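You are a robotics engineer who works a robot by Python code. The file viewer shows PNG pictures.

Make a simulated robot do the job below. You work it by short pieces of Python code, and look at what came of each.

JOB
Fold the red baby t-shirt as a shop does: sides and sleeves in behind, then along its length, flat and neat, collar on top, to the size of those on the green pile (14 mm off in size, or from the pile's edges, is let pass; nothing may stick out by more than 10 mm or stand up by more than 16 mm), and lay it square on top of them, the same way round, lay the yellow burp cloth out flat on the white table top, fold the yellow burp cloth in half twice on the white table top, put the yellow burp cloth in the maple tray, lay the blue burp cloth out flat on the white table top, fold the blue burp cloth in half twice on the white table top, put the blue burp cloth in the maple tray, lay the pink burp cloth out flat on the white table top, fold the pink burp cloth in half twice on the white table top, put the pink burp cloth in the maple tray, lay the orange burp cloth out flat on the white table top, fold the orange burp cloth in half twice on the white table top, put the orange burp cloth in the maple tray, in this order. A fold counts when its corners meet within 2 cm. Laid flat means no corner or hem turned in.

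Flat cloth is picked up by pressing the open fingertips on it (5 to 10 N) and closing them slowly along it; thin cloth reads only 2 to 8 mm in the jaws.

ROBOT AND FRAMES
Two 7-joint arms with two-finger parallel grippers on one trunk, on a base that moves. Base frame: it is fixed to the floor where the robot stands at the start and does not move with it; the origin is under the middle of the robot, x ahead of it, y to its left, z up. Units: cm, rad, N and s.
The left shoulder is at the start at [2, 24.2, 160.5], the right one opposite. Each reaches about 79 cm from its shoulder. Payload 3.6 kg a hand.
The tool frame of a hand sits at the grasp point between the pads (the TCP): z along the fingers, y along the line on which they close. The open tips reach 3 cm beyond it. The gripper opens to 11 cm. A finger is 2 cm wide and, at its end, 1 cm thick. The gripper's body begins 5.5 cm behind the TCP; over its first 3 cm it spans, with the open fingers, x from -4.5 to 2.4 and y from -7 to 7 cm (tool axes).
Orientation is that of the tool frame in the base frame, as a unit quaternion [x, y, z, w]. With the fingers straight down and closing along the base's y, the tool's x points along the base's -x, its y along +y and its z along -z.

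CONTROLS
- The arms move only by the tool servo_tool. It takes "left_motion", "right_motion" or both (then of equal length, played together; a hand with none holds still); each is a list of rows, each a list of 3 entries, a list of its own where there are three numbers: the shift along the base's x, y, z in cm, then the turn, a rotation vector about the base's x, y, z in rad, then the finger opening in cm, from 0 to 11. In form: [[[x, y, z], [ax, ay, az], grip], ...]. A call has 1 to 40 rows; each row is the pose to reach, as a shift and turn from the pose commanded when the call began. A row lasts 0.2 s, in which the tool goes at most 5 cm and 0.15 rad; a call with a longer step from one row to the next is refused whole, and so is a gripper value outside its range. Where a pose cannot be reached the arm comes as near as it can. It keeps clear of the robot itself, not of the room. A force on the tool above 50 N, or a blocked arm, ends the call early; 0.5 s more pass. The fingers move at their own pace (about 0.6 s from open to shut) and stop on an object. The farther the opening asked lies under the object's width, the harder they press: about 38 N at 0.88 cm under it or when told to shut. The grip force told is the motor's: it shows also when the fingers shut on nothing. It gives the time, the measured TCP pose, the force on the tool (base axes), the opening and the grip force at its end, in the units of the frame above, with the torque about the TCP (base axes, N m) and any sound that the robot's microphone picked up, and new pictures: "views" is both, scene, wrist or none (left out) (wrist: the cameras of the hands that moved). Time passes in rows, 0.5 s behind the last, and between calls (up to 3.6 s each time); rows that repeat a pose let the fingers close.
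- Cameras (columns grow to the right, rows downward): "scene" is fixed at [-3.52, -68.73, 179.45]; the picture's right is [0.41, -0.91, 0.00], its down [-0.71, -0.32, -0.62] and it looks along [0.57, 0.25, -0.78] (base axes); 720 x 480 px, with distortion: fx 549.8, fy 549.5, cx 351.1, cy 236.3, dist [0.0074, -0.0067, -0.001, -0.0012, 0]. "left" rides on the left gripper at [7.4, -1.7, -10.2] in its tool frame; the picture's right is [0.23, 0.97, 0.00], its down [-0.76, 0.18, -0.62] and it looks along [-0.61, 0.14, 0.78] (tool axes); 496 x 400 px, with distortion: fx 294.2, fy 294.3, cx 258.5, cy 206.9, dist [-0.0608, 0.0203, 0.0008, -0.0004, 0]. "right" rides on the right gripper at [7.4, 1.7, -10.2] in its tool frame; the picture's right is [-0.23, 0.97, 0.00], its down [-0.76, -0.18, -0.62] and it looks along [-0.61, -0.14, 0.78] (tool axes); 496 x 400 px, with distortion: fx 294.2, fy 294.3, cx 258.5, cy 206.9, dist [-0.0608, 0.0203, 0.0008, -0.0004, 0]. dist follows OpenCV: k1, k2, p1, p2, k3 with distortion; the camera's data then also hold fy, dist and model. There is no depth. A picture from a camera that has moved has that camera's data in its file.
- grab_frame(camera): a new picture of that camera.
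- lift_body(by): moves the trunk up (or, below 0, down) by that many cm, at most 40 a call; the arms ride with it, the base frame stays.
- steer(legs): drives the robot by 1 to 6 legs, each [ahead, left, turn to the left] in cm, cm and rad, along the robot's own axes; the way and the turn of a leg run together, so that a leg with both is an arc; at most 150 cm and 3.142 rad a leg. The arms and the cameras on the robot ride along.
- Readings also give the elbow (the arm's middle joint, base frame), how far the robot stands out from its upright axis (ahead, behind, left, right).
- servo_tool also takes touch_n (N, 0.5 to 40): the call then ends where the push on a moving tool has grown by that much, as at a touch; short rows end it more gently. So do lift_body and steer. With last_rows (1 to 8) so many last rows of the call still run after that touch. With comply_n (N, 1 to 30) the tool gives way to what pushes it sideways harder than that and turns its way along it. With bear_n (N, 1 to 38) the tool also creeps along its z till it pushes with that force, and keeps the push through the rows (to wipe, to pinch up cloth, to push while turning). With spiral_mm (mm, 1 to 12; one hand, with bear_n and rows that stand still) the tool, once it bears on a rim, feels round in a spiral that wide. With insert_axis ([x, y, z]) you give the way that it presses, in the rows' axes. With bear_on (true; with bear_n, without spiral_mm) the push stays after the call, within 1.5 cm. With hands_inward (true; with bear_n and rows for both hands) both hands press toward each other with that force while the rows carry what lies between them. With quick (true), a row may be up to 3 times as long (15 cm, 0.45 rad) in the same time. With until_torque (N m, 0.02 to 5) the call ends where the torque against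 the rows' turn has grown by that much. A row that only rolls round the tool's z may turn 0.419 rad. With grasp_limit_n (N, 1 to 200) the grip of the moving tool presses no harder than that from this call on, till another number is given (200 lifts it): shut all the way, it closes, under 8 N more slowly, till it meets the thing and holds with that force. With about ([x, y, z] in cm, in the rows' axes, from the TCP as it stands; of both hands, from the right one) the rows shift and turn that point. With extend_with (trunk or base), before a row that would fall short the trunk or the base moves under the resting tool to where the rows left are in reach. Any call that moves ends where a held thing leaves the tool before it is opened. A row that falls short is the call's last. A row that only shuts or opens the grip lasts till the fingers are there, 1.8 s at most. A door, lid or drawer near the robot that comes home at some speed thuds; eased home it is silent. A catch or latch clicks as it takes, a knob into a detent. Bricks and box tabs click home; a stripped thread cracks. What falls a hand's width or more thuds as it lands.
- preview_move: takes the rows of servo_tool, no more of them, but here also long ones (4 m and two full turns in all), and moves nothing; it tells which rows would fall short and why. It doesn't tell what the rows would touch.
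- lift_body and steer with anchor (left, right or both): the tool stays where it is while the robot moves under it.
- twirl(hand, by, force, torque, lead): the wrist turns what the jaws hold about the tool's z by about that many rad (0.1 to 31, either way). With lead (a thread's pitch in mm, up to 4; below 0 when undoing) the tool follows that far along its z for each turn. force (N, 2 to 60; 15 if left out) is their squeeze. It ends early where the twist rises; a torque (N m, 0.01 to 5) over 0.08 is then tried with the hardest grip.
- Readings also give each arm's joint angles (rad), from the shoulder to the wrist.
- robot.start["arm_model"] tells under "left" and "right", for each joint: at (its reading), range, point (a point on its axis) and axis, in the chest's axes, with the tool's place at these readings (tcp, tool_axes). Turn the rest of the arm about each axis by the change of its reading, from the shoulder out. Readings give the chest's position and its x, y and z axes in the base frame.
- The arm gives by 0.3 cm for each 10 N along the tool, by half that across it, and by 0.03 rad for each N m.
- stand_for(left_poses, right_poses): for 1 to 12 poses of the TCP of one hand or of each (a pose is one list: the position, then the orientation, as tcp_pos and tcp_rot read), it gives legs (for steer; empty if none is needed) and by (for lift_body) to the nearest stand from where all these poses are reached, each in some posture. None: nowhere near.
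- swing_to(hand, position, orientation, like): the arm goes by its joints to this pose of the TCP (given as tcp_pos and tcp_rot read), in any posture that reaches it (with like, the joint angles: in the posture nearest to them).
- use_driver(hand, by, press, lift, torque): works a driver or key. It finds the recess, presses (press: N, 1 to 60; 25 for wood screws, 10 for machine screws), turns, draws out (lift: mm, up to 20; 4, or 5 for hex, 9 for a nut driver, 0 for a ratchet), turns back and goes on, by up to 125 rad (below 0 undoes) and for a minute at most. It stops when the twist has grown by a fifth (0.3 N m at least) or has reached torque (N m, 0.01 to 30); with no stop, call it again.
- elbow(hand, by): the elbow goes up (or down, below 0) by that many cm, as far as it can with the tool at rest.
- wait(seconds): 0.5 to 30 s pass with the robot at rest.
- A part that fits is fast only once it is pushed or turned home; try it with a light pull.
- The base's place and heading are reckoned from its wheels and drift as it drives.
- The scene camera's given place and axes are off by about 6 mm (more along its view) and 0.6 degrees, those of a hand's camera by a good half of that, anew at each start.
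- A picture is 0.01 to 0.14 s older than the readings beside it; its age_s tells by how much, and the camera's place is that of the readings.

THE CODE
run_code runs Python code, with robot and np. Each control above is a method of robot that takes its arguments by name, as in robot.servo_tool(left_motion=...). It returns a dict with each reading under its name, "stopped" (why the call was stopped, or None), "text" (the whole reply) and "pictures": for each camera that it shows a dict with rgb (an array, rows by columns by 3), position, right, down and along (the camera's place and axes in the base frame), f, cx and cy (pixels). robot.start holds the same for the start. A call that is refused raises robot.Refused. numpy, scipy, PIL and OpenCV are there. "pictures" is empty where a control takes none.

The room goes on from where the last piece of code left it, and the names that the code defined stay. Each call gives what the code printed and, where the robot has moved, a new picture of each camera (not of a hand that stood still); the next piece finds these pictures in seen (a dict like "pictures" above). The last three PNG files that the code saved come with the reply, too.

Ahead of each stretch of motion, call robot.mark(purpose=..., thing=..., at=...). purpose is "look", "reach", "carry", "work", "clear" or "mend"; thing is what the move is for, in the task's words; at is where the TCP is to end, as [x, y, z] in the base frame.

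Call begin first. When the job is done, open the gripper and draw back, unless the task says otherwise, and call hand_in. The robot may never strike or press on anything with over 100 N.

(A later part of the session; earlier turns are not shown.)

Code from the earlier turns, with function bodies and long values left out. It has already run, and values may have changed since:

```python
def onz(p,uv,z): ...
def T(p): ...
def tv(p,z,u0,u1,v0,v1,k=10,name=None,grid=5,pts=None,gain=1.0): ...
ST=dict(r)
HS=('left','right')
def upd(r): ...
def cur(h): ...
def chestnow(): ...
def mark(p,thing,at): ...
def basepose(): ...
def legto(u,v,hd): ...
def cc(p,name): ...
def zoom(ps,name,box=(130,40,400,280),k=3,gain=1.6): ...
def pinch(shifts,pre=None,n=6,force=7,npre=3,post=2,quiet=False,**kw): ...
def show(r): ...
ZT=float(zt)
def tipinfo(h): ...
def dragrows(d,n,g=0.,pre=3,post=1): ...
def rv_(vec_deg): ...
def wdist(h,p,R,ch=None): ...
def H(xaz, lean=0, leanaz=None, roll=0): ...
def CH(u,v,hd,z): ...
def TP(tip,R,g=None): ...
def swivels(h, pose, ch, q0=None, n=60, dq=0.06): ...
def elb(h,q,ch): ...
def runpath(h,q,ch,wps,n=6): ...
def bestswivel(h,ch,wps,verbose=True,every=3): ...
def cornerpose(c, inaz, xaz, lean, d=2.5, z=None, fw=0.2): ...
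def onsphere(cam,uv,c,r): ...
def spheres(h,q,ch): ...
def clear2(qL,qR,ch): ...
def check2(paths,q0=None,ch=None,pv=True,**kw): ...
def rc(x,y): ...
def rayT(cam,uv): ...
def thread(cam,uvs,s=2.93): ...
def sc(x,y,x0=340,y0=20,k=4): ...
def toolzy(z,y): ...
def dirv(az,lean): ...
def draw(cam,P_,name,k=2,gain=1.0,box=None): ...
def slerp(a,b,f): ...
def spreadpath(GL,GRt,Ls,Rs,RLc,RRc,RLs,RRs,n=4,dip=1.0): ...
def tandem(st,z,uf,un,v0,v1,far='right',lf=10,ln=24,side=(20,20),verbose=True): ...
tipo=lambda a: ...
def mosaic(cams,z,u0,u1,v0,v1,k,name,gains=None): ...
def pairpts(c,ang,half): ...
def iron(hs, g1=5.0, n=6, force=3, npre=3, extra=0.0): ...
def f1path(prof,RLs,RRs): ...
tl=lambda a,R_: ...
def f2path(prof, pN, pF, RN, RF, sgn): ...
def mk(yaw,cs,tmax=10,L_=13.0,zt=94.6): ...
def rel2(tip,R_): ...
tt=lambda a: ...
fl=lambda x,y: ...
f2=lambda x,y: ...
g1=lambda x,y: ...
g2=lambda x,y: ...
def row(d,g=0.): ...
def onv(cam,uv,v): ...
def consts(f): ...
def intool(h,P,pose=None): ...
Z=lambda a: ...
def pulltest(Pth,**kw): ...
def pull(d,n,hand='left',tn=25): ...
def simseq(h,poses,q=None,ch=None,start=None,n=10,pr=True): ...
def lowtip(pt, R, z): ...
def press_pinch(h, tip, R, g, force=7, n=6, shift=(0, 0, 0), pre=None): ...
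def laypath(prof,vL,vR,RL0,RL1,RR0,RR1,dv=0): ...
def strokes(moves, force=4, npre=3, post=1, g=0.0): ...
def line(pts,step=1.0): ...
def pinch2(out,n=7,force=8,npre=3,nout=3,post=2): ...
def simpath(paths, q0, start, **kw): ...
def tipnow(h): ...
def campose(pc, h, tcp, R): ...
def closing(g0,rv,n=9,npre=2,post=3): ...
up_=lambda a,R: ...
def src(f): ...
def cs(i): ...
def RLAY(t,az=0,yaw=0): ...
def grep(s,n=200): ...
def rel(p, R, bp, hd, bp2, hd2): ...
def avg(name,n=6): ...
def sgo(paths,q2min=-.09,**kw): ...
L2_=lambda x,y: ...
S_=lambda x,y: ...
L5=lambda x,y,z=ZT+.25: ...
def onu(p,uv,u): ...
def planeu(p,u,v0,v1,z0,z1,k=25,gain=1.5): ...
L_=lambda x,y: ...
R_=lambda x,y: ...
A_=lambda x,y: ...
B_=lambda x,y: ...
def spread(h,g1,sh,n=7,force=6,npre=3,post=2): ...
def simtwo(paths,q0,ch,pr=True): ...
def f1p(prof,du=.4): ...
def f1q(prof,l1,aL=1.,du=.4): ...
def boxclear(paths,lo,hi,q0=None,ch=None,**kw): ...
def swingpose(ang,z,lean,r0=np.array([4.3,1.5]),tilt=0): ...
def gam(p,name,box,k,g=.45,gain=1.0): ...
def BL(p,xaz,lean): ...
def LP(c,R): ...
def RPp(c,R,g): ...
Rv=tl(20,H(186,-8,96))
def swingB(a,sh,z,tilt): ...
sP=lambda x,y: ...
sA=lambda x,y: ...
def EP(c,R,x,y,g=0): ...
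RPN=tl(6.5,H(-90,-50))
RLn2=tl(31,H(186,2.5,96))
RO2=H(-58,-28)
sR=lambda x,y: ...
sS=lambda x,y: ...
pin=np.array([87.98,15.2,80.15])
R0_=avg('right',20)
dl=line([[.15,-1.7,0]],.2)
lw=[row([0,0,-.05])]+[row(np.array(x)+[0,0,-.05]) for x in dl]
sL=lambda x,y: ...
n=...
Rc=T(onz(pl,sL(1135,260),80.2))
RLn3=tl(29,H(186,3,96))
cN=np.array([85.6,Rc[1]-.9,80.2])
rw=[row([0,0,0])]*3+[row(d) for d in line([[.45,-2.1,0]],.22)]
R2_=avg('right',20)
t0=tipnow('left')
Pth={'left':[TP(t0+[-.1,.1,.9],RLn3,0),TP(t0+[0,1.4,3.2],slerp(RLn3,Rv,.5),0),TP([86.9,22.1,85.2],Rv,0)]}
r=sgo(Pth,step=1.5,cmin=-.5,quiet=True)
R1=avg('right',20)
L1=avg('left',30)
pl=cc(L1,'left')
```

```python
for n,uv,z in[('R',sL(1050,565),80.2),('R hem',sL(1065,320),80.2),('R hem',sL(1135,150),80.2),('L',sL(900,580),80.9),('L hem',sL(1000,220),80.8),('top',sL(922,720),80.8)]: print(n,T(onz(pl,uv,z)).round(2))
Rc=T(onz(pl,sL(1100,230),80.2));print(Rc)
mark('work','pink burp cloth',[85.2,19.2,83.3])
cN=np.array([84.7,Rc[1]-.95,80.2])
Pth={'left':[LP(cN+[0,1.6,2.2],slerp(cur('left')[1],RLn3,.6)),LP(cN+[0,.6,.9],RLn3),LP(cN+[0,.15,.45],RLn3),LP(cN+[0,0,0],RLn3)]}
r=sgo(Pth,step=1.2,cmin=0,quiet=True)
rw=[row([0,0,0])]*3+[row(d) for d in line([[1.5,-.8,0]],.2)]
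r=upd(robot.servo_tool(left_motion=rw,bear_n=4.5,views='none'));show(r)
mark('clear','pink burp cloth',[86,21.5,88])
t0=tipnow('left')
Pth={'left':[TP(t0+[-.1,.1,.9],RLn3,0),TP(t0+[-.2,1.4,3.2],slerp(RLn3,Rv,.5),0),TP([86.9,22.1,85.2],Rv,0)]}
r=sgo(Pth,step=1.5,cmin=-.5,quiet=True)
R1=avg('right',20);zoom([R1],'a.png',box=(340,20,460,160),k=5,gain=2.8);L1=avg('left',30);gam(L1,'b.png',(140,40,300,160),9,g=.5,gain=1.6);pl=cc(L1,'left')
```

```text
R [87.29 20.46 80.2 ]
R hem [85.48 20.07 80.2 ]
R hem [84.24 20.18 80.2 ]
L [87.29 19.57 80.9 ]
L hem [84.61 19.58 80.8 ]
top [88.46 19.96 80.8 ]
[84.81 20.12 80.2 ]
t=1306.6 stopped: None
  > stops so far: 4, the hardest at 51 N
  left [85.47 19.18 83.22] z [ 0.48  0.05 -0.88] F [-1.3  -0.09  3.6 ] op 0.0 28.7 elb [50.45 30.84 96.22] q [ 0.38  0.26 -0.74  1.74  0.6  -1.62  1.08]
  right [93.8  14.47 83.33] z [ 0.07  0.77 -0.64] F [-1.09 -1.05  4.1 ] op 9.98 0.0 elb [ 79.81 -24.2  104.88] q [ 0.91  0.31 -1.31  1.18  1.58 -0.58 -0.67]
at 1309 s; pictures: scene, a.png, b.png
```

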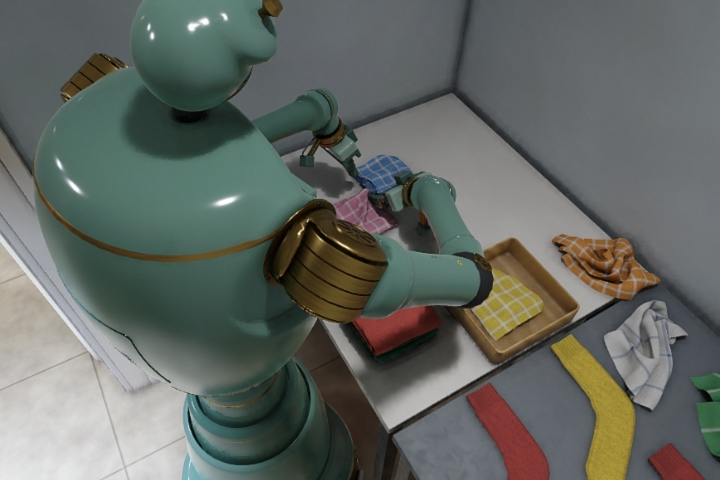

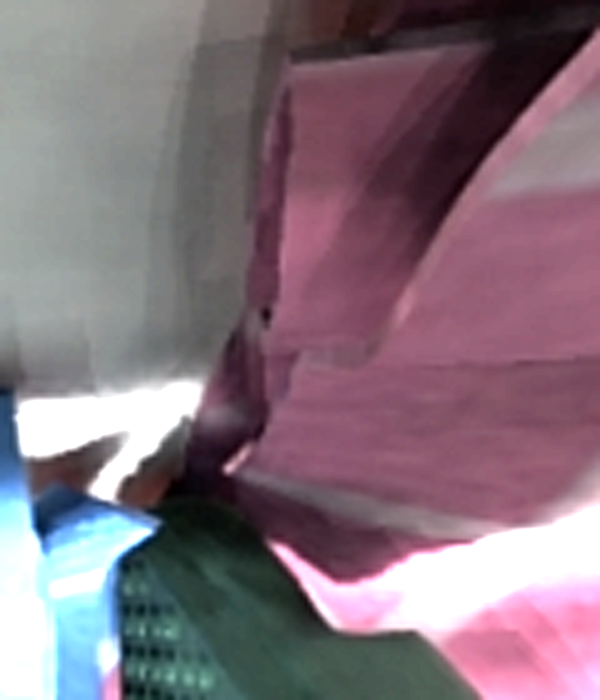

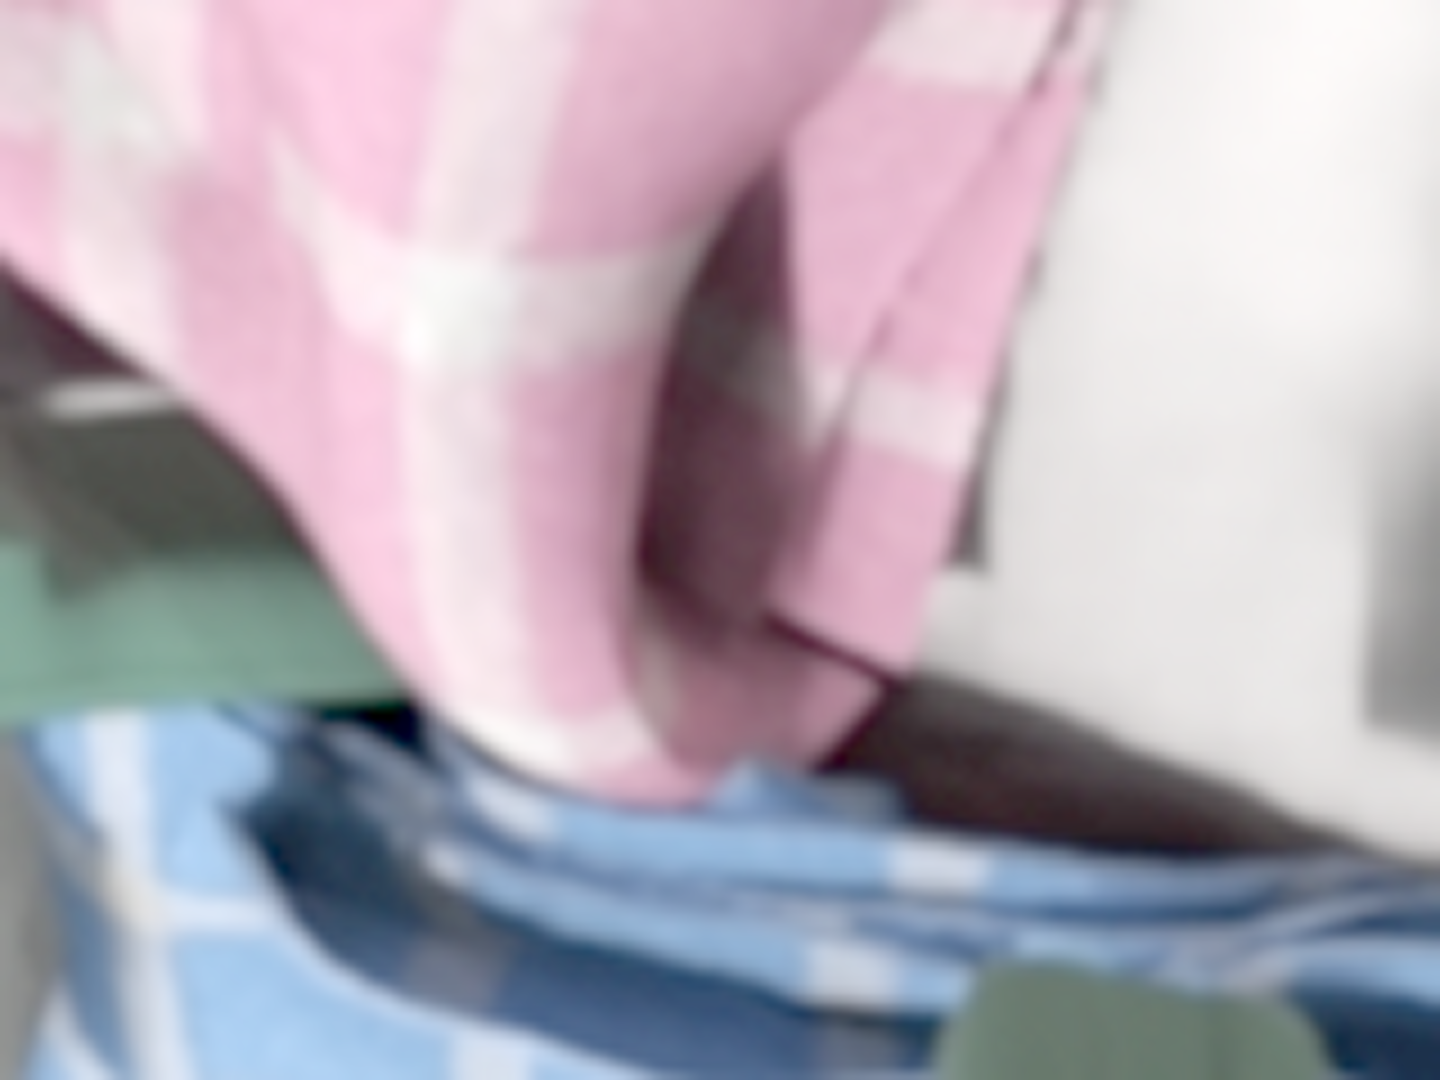

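```python
mark('clear','pink burp cloth',[94,6,88])
t0=tipnow('right');RR_=cur('right')[1]
Pth={'right':[TP(t0+[.15,-.2,1.2],RR_,10),TP(t0+[.6,-3.2,3.2],slerp(RR_,RO2,.5),10),TP([93.3,8,85.3],RO2,10)]}
r=sgo(Pth,step=1.5,cmin=.3,quiet=True)
R1=avg('right',40);gam(R1,'a.png',(230,100,380,220),9,g=.5,gain=1.3);L1=avg('left',30);gam(L1,'b.png',(140,40,300,160),9,g=.5,gain=1.6);S1=avg('scene',16);zoom([S1],'c.png',box=(325,160,405,235),k=12,gain=1.8)
```

```text
at 1311 s; pictures: scene, right, a.png, b.png, c.png
```

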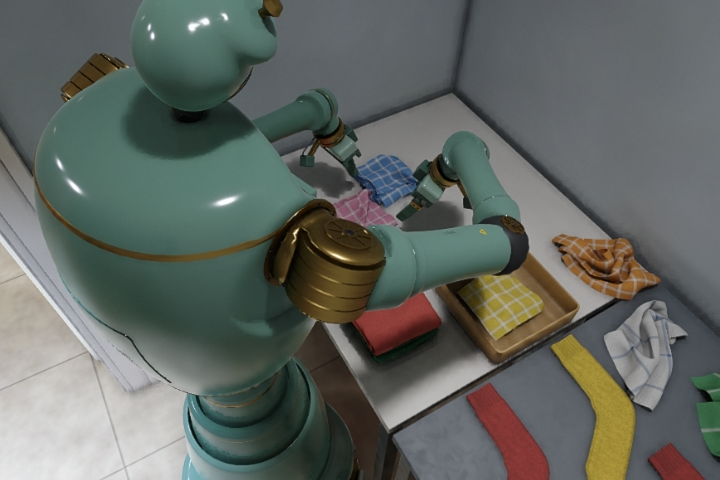

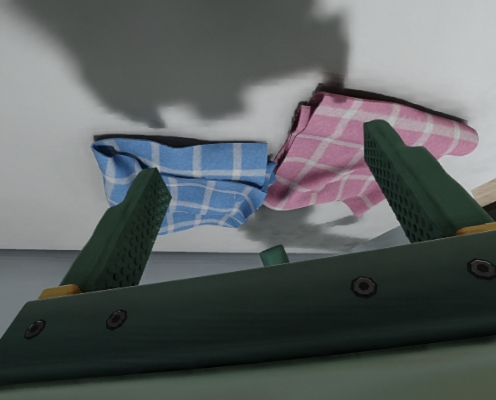

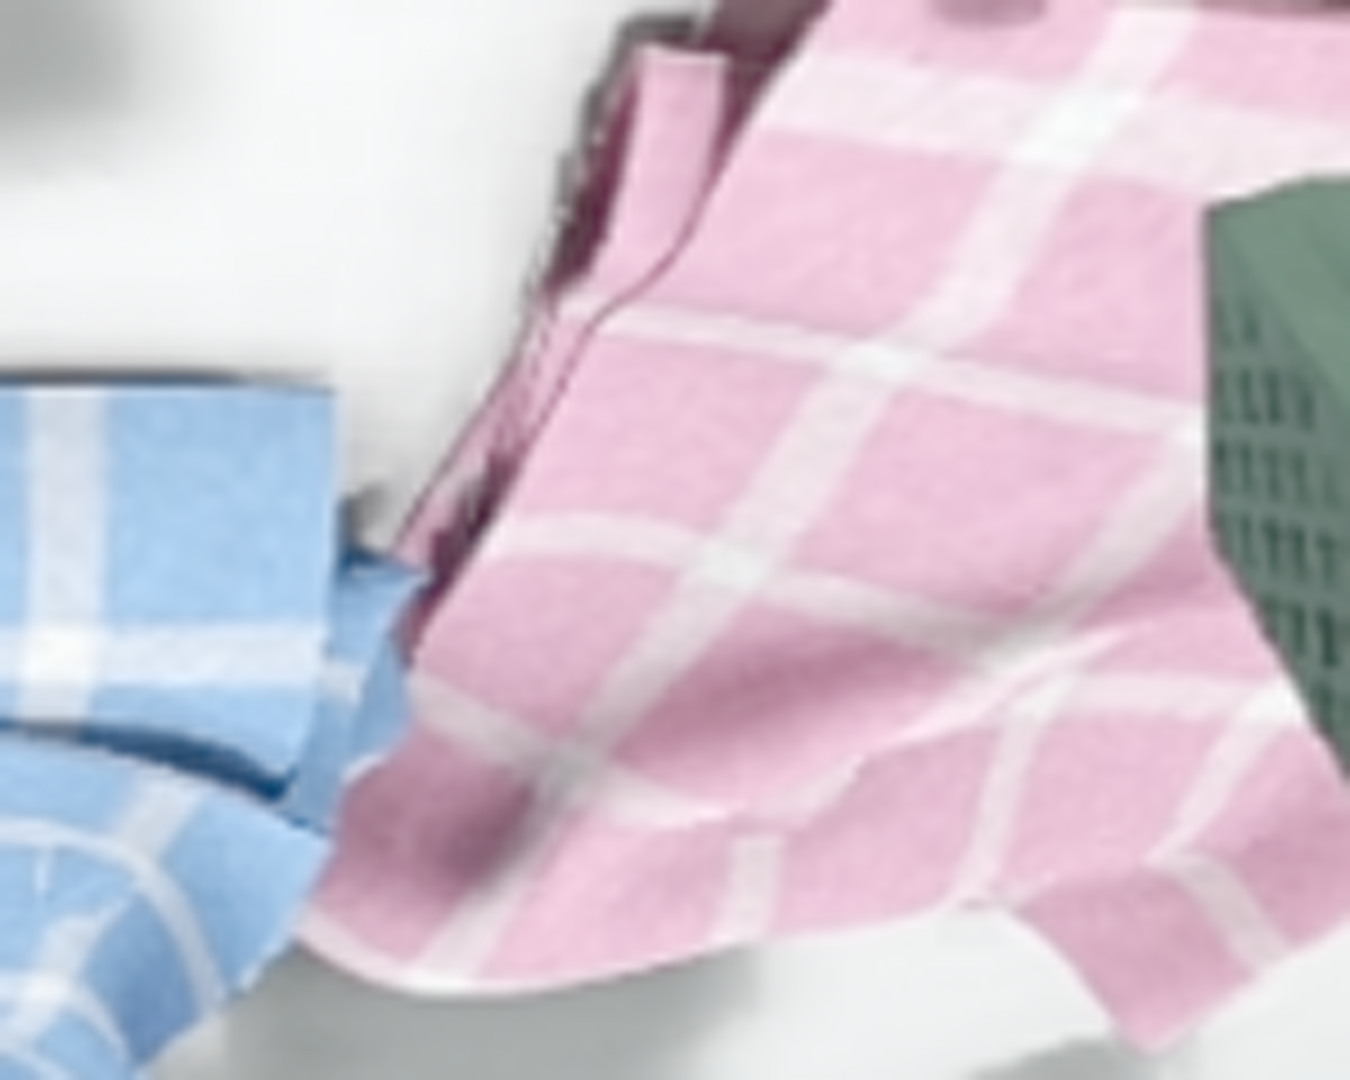

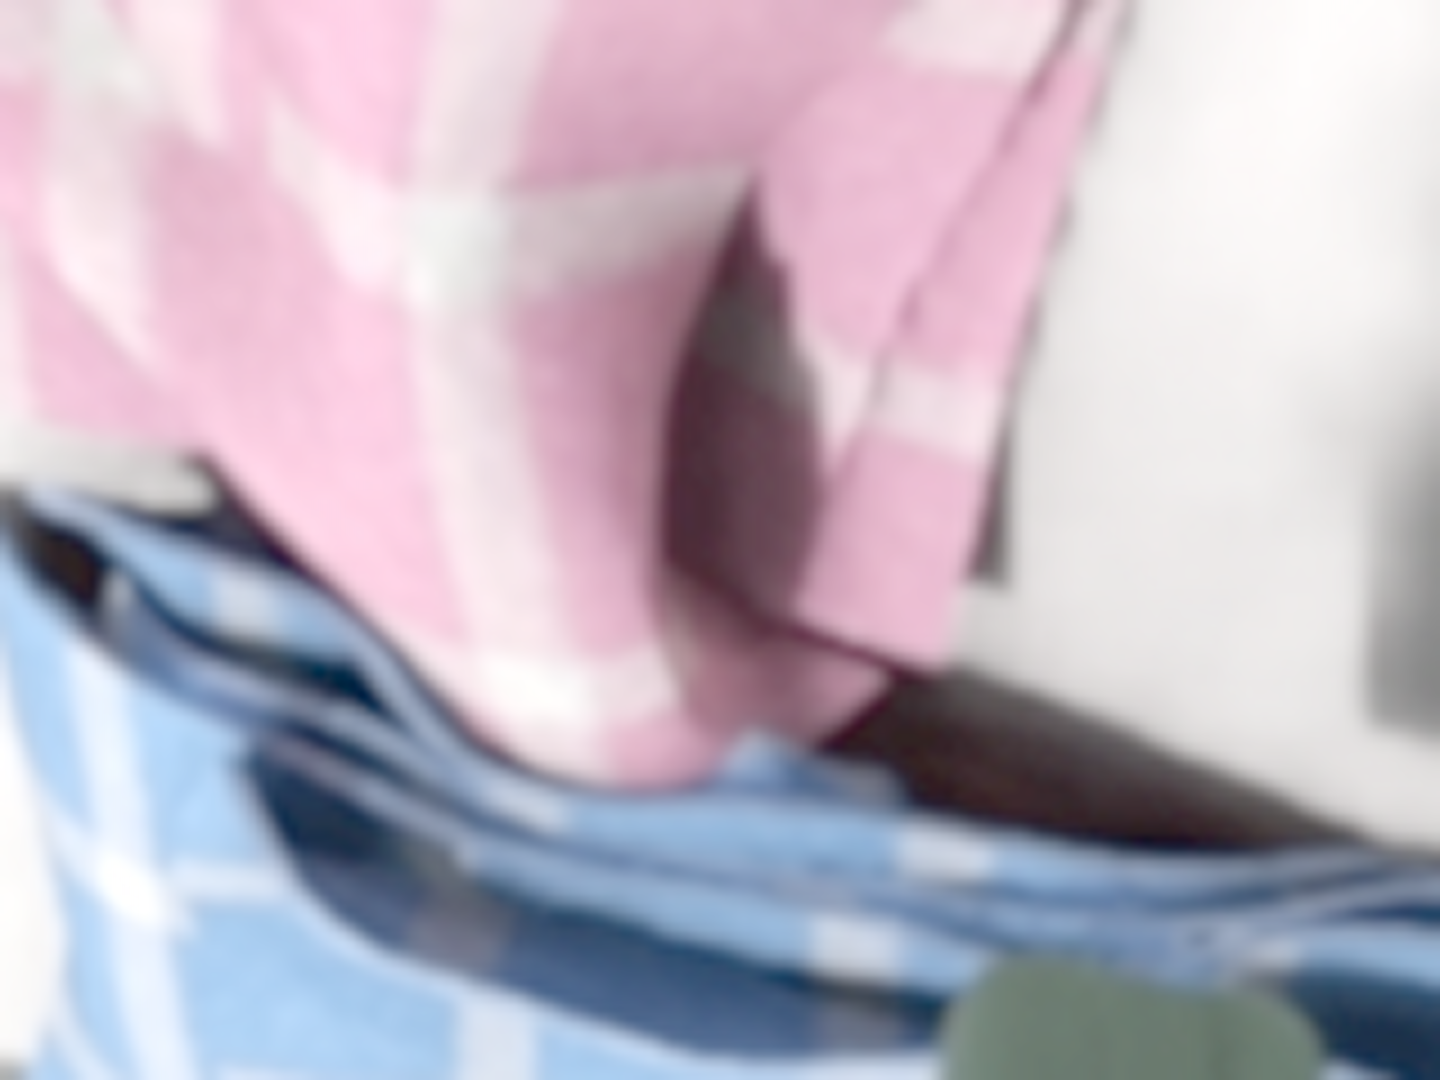

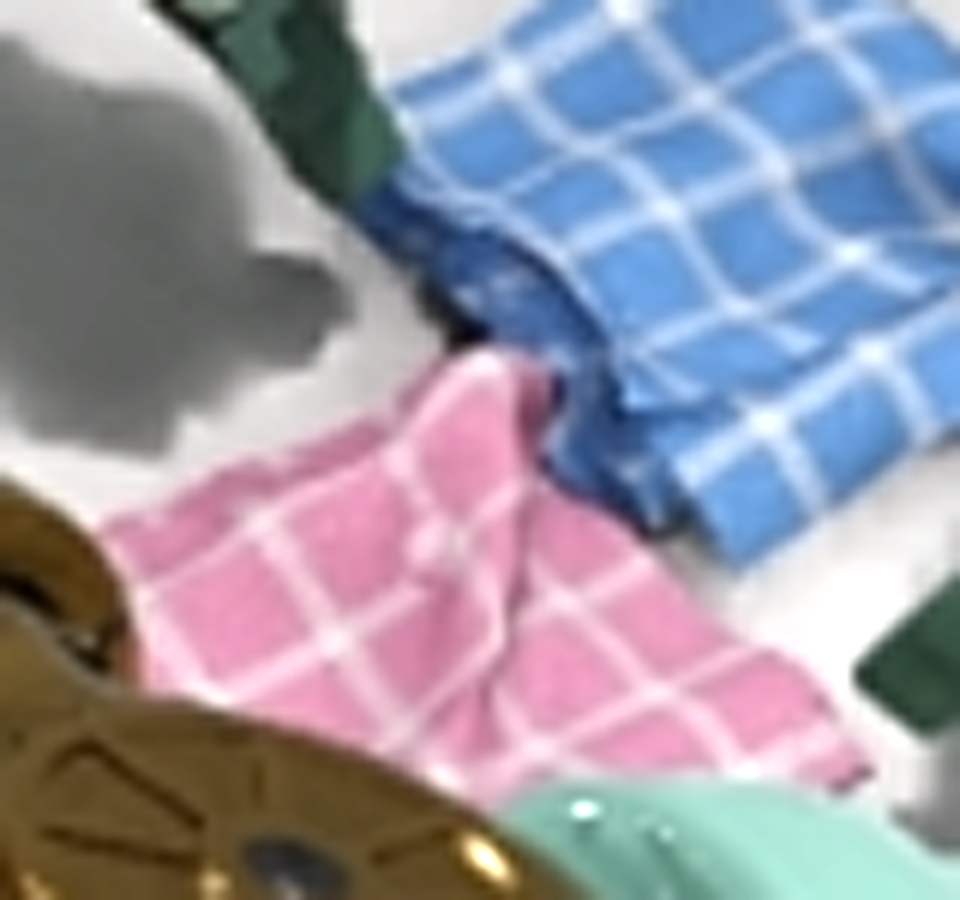

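```python
ps,pl,pr=cc(S1,'scene'),cc(L1,'left'),cc(R1,'right')
sL=lambda x,y:(140+x/9,40+y/9);sR=lambda x,y:(230+x/9,100+y/9);sS=lambda x,y:(325+x/12,160+y/12)
for n,uv,z in[('R',sL(940,668),80.6),('R shadow',sL(1005,585),79.95),('L',sL(795,610),80.9),('top',sL(890,682),80.6)]: print(n,T(onz(pl,uv,z)).round(2))
for n,uv,z in[('bottom stripe2',sR(442,490),80.15),('bottom hem',sR(397,550),80.15),('inner nose',sR(645,48),80.6)]: print(n,T(onz(pr,uv,z)).round(2))
for n,uv,z in[('nose far',(318,92),80.8),('nose near',(476,135),80.8),('near-left',(358,216),82.3)]: print(n,T(onz(pr,uv,z)).round(1))
p2=dict(pl);p2['rgb']=(np.clip((L1['rgb']/255.*1.6)**.6,0,1)*255).astype(np.uint8)
tv(ps,ZT+1,72,108,2,34,28,'a.png',grid=2,gain=1.7);tv(p2,ZT+1,80,108,8,34,35,'b.png',grid=2)
print(basepose())
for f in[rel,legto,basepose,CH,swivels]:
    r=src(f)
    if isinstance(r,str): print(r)
```

```text
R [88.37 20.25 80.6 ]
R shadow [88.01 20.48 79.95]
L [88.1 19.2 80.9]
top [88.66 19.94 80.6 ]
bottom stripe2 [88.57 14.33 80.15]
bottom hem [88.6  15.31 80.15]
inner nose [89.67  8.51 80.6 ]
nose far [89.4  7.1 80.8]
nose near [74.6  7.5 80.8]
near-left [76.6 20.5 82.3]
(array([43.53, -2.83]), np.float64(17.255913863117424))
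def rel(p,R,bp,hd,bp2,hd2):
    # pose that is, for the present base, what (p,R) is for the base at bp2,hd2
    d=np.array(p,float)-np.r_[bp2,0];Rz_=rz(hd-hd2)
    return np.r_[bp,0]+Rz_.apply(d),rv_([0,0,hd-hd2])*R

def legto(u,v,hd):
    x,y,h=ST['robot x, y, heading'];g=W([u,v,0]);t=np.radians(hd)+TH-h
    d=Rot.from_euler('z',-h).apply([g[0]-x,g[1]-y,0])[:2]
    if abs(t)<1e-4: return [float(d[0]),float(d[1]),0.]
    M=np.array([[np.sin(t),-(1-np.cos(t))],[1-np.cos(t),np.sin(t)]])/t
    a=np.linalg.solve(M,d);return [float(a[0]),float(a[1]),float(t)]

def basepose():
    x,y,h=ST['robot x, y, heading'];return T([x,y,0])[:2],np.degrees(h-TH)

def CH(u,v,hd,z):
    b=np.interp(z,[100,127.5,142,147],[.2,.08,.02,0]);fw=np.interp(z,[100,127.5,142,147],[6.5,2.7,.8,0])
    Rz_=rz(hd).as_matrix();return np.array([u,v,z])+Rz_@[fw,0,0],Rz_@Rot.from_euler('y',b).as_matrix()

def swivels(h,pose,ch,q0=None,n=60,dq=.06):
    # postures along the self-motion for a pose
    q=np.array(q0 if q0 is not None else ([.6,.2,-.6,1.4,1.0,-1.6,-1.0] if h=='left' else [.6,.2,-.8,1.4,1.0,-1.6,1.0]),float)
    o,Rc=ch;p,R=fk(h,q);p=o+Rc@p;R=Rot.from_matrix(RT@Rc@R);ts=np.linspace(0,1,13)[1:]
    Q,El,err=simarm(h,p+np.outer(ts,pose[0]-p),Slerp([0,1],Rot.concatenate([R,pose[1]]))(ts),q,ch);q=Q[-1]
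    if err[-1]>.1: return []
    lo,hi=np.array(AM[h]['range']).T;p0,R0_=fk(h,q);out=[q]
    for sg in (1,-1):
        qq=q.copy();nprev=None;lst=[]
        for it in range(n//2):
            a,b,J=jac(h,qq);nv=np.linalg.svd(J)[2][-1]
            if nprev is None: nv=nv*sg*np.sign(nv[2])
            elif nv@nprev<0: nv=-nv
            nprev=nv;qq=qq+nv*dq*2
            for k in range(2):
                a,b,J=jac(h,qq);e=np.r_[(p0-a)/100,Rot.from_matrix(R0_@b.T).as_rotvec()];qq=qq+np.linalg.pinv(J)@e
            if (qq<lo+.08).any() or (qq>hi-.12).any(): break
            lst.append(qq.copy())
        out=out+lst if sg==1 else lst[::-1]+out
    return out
at 1311 s; pictures: a.png, b.png
```

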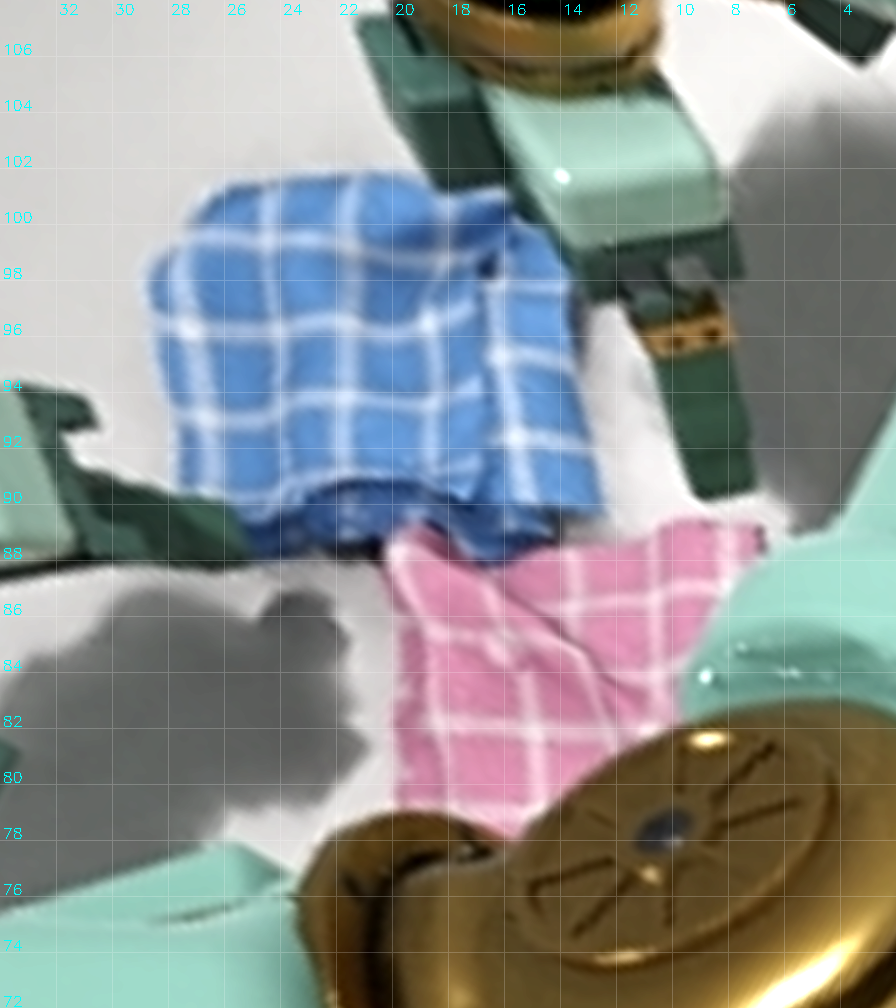

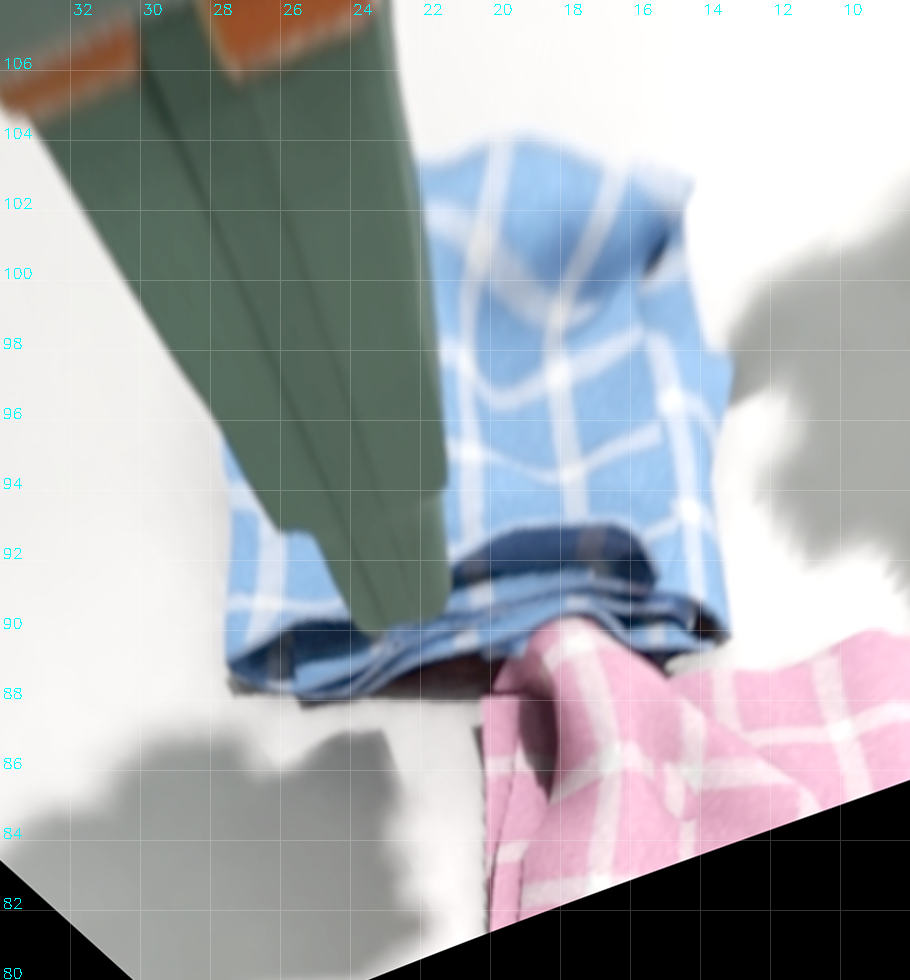

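```python
RBg=tl(8,H(183,3,273));RT1=tl(4,H(-97,-7))
gL=TP([94,25.5,80.5],RBg,0);gR=TP([77.3,13.6,80.5],RT1,0)
def LH(p,ln,t): return TP(p,tl(t,H(180,ln,270)),0)
def RHh(p,yaw,ln,t): return TP(p,tl(t,H(yaw,ln,90)),0)
liftL=[LH([93.6,25,85],5,10),LH([93.5,24.8,90],8,13),LH([93.3,24.3,96],12,16),LH([93,23,102],14,20)]
liftR=[RHh([79.3,13.2,87],-92,12,4),RHh([83.5,12,92.5],-68,18,6),RHh([88.5,11.3,98],-35,20,12),RHh([92.5,11.8,103.3],-3,18,18)]
ch=chestnow();q0={'left':simseq('left',[gL],pr=False)[-1],'right':simseq('right',[TP([85,9.5,88],RT1,5),gR],pr=False)[-1]}
o=simtwo({'left':[gL]+liftL,'right':[gR]+liftR},q0,ch)
bp,hd=basepose();bp2,hd2=np.array([43.2,-2.4]),-12.;ch2=CH(*bp2,hd2,ch[0][2])
for h,p in(('left',liftL[-1]),('right',liftR[-1])): print(h,rel(p[0],p[1],bp2,hd2,bp,hd)[0].round(1))
q1={h:o[h][-1] for h in HS}
layL=[LH([97,-15.8,101],14,18),LH([97,-17,96],14,15),LH([97,-15.5,91],14,13),LH([97,-14.6,86],14,12)]
layR=[RHh([96,-26.8,102.5],0,16,18),RHh([96,-27,99],0,16,15),RHh([96,-27.6,93],0,14,13),RHh([96,-29.3,86],0,12,12)]
o2=simtwo({'left':layL,'right':layR},q1,ch2)
```

```text
l [93.6 25.7 83.5] q [ 0.8   0.12 -0.63  1.08  1.06 -1.78  0.78] elb [ 62.  30. 103.] maxv 36.3 marg 0.52 q4min 1.08 err 0.0
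   l [93.1 25.3 87.9] q [ 0.78  0.16 -0.59  1.27  1.17 -1.95  0.84] elb [ 61.  31. 103.] maxv 37.4 marg 0.53 q4min 1.10 err 0.0
   l [92.8 25.2 92.9] q [ 0.79  0.19 -0.53  1.42  1.3  -2.08  0.93] elb [ 61.  33. 103.] maxv 38.5 marg 0.57 q4min 1.28 err 0.0
   l [92.5 24.9 98.8] q [ 0.83  0.22 -0.48  1.55  1.49 -2.22  1.06] elb [ 62.  34. 104.] maxv 39.8 marg 0.60 q4min 1.44 err 0.0
   l [ 92.   23.7 104.7] q [ 0.89  0.25 -0.49  1.67  1.64 -2.31  1.21] elb [ 63.  35. 106.] maxv 40.9 marg 0.55 q4min 1.56 err 0.0
   r [77.  13.2 83.5] q [ 1.24  0.07 -1.87  1.57  1.4  -1.42  0.93] elb [ 83. -15. 112.] maxv 17.7 marg 0.47 q4min 1.57 err 0.0
   r [79.1 12.6 89.9] q [ 1.36  0.19 -1.79  1.75  1.47 -1.41  0.83] elb [ 85. -19. 115.] maxv 17.5 marg 0.48 q4min 1.59 err 0.0
   r [83.2 11.1 95.3] q [ 1.45  0.33 -1.72  1.85  1.49 -1.36  0.32] elb [ 86. -23. 118.] maxv 15.6 marg 0.60 q4min 1.76 err 0.0
   r [ 87.9  10.3 100.8] q [ 1.56  0.4  -1.68  1.86  1.53 -1.37 -0.33] elb [ 87. -25. 122.] maxv 15.5 marg 0.65 q4min 1.85 err 0.0
   r [ 91.6  10.9 106. ] q [ 1.67  0.37 -1.65  1.79  1.62 -1.46 -0.93] elb [ 87. -24. 125.] maxv 16.0 marg 0.66 q4min 1.79 err 0.0
   clear [np.float64(5.5), np.float64(6.3), np.float64(5.5), np.float64(4.7), np.float64(2.6)]
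left [ 98.5  -2.9 104.7]
right [ 91.9 -13.9 106. ]
   l [ 96.1 -15.1 103.8] q [ 0.97 -0.07 -0.69  1.46  1.23 -2.24  1.78] elb [ 77.  11. 107.] maxv 26.6 marg 0.33 q4min 1.46 err 0.0
   l [ 96.2 -16.3  98.8] q [ 0.94 -0.08 -0.73  1.34  1.13 -2.05  1.66] elb [ 76.  11. 107.] maxv 23.5 marg 0.32 q4min 1.34 err 0.0
   l [ 96.3 -14.8  93.8] q [ 0.88 -0.03 -0.75  1.29  1.08 -1.91  1.56] elb [ 75.  12. 105.] maxv 23.9 marg 0.33 q4min 1.29 err 0.0
   l [ 96.4 -13.9  88.8] q [ 0.83 -0.01 -0.78  1.21  1.01 -1.74  1.46] elb [ 75.  13. 104.] maxv 24.2 marg 0.37 q4min 1.21 err 0.0
   r [ 95.1 -27.6 105.2] q [ 1.54  0.65 -1.49  1.55  1.9  -1.38 -2.12] elb [ 65. -49. 123.] maxv -8.1 marg 0.73 q4min 1.55 err 0.0
   r [ 95.3 -27.8 101.8] q [ 1.49  0.62 -1.5   1.48  1.9  -1.36 -2.17] elb [ 66. -48. 121.] maxv -22.4 marg 0.84 q4min 1.48 err 0.0
   r [ 95.3 -28.3  95.8] q [ 1.4   0.58 -1.54  1.39  1.82 -1.3  -2.22] elb [ 66. -47. 118.] maxv -22.6 marg 0.78 q4min 1.39 err 0.0
   r [ 95.4 -29.9  88.9] q [ 1.29  0.53 -1.55  1.23  1.74 -1.2  -2.34] elb [ 66. -45. 115.] maxv -22.9 marg 0.66 q4min 1.23 err 0.0
   clear [np.float64(2.0), np.float64(1.6), np.float64(2.8), np.float64(4.7)]
at 1311 s; pictures: none, as the robot has not moved
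```

```python
mark('reach','pink burp cloth',[76.5,13.6,83.5])
Pth={'left':[TP([89.5,24,86.3],slerp(cur('left')[1],RBg,.4),2),TP([92,25.8,86],slerp(cur('left')[1],RBg,.8),4),TP([93.7,26.6,84.3],RBg,4.4)],
     'right':[TP([89,8,87.8],slerp(cur('right')[1],RT1,.4),8),TP([82,11,87.5],slerp(cur('right')[1],RT1,.9),5.5),TP([76.6,13.9,84.8],RT1,4.6)]}
check2(Pth,pv=False,step=2.5)
r=sgo(Pth,step=2.5,cmin=1,quiet=True);tipinfo('left');tipinfo('right')
L1,R1=avg('left',12),avg('right',12)
tv(cc(L1,'left'),ZT+.8,85,103,18,34,45,'a.png',grid=1,gain=2);tv(cc(R1,'right'),ZT+.8,70,88,5,25,45,'b.png',grid=1,gain=1.9);
```

```text
left q_end [ 0.81  0.16 -0.6   1.2   1.16 -1.95  0.87] elb [ 62.   31.6 103.6] | arm max v 39.3, elbow min z 98.5, q2min 0.16 q4min 1.20 q6 -2.02..-1.88 err 0.0
  right q_end [ 1.34  0.07 -1.85  1.68  1.5  -1.49  1.02] elb [ 83.8 -15.  114.6] | arm max v 18.0, elbow min z 112.3, q2min 0.07 q4min 1.26 q6 -1.49..-1.26 err 0.0
  clearance 6.0 (14, 13) row 6
left pad low edges [[92.6, 28.64, 83.92], [94.58, 28.75, 84.2], [92.81, 24.35, 84.19], [94.79, 24.47, 84.47]]
right pad low edges [[74.21, 13.11, 84.16], [74.42, 15.09, 84.42], [78.7, 12.58, 84.49], [78.92, 14.55, 84.75]]
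at 1313 s; pictures: scene, right, left, a.png, b.png
```

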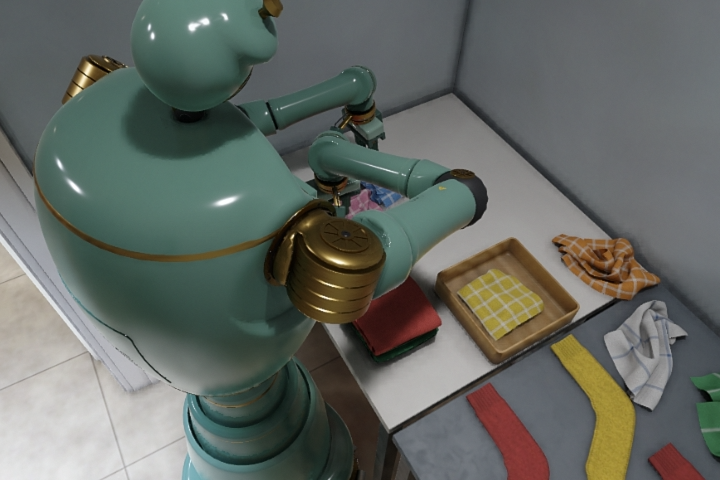

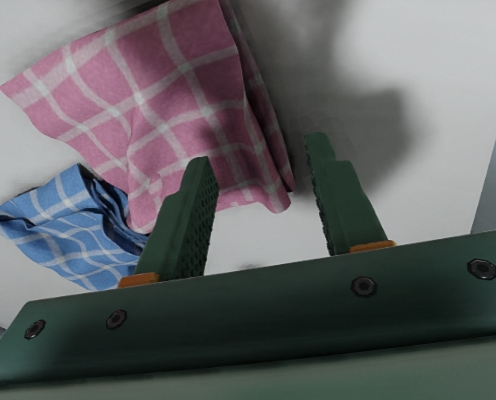

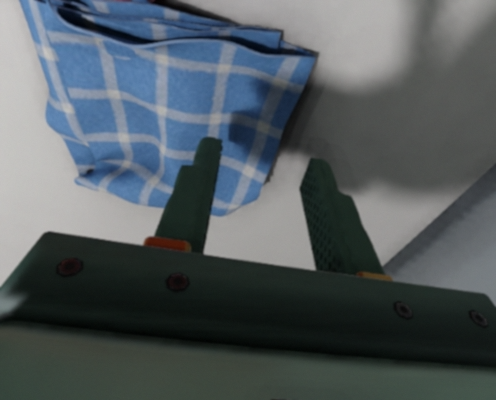

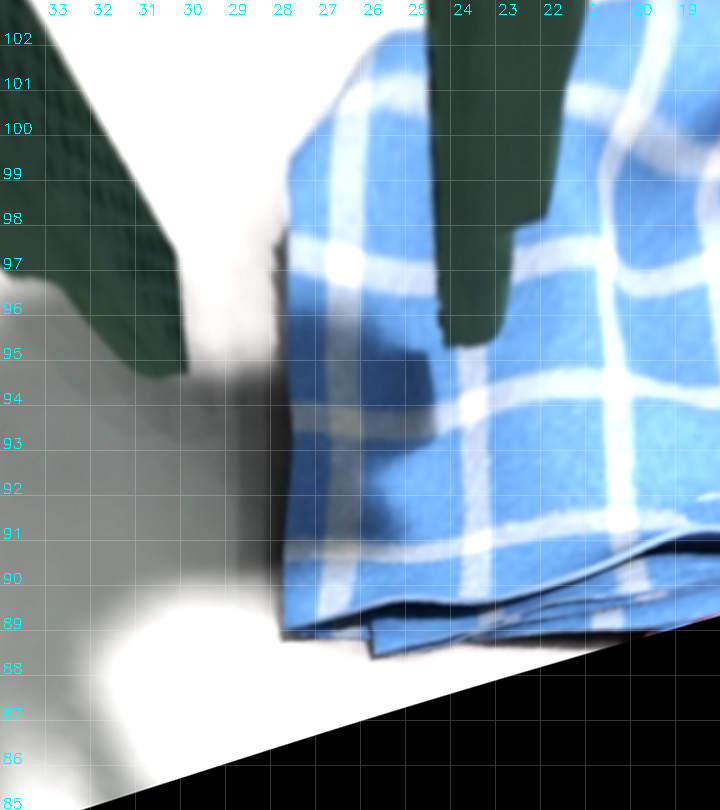

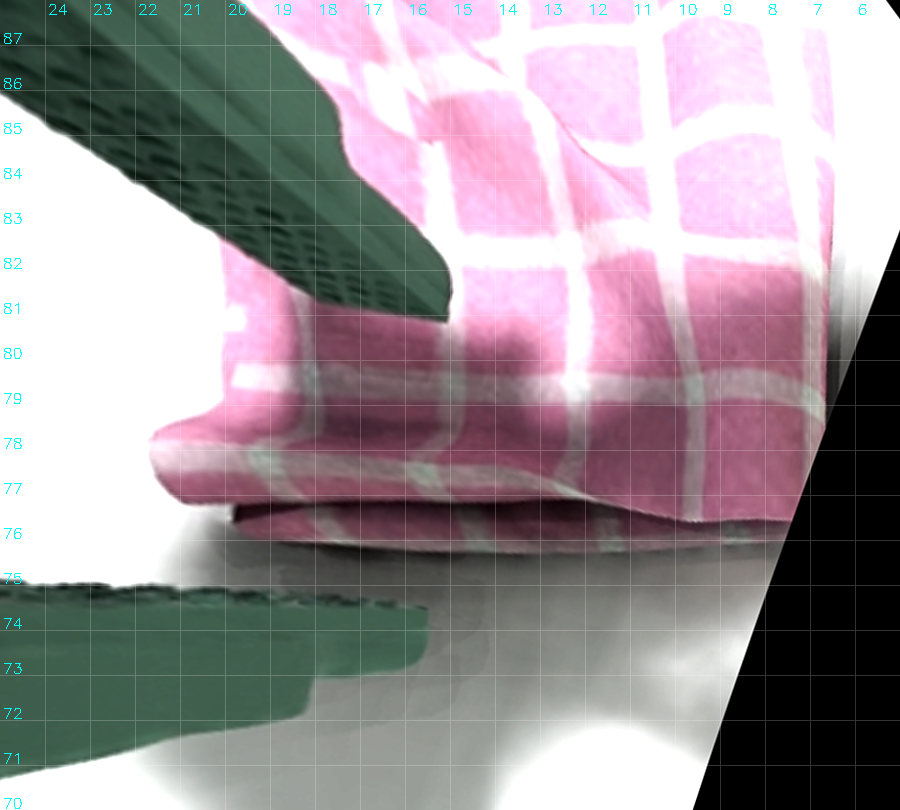

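```python
RT1=tl(4,H(-91,-5))
Pth={'left':[TP([94.4,26.55,80.85],RBg,4.4)],'right':[TP([76.9,13.7,80.8],RT1,4.6)]}
r=sgo(Pth,step=1.8,cmin=1,quiet=True)
r=pinch({'left':[.1,-1.8,0],'right':[1.7,0,0]},force=9,n=7)
mark('carry','pink burp cloth',[95.4,-29.9,88.9])
tL,tR=tipnow('left'),tipnow('right')
Pth={'left':[LH(tL+[0,0,3.2],4,9)],'right':[RHh(tR+[.4,0,4],-91,8,4)]}
r=sgo(Pth,step=1.2,cmin=1)
L1,R1,S1=avg('left',10),avg('right',10),avg('scene',6);gam(L1,'a.png',(40,0,400,240),3.5,g=.6,gain=1.6);gam(R1,'b.png',(20,0,400,260),3.5,g=.6,gain=1.4)
```

```text
t=1322.4 stopped: None
  > stops so far: 4, the hardest at 51 N
  left [94.28 25.23 83.48] z [ 0.14 -0.05 -0.99] F [ 0.72  2.39 10.1 ] op 0.33 37.4 elb [ 63.08  29.66 104.09] q [ 0.83  0.1  -0.64  1.02  1.04 -1.75  0.76]
  right [78.25 13.39 83.5 ] z [ 0.08  0.09 -0.99] F [-1.39 -1.65  8.1 ] op 0.83 8.1 elb [ 82.3  -15.   111.64] q [ 1.23  0.05 -1.84  1.5   1.45 -1.44  0.76]
t=1324.1 stopped: None
  > stops so far: 4, the hardest at 51 N
  left [94.12 25.12 86.19] z [ 0.15 -0.07 -0.99] F [ 0.42 -0.06 -1.  ] op 0.33 37.9 elb [ 62.76  30.47 103.84] q [ 0.82  0.13 -0.62  1.13  1.11 -1.86  0.78]
  right [78.7  13.45 87.05] z [ 0.07  0.14 -0.99] F [ 0.62 -0.66 -0.8 ] op 0.33 35.6 elb [ 83.89 -16.44 113.69] q [ 1.29  0.11 -1.8   1.62  1.49 -1.46  0.8 ]
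at 1324 s; pictures: scene, right, left, a.png, b.png
```

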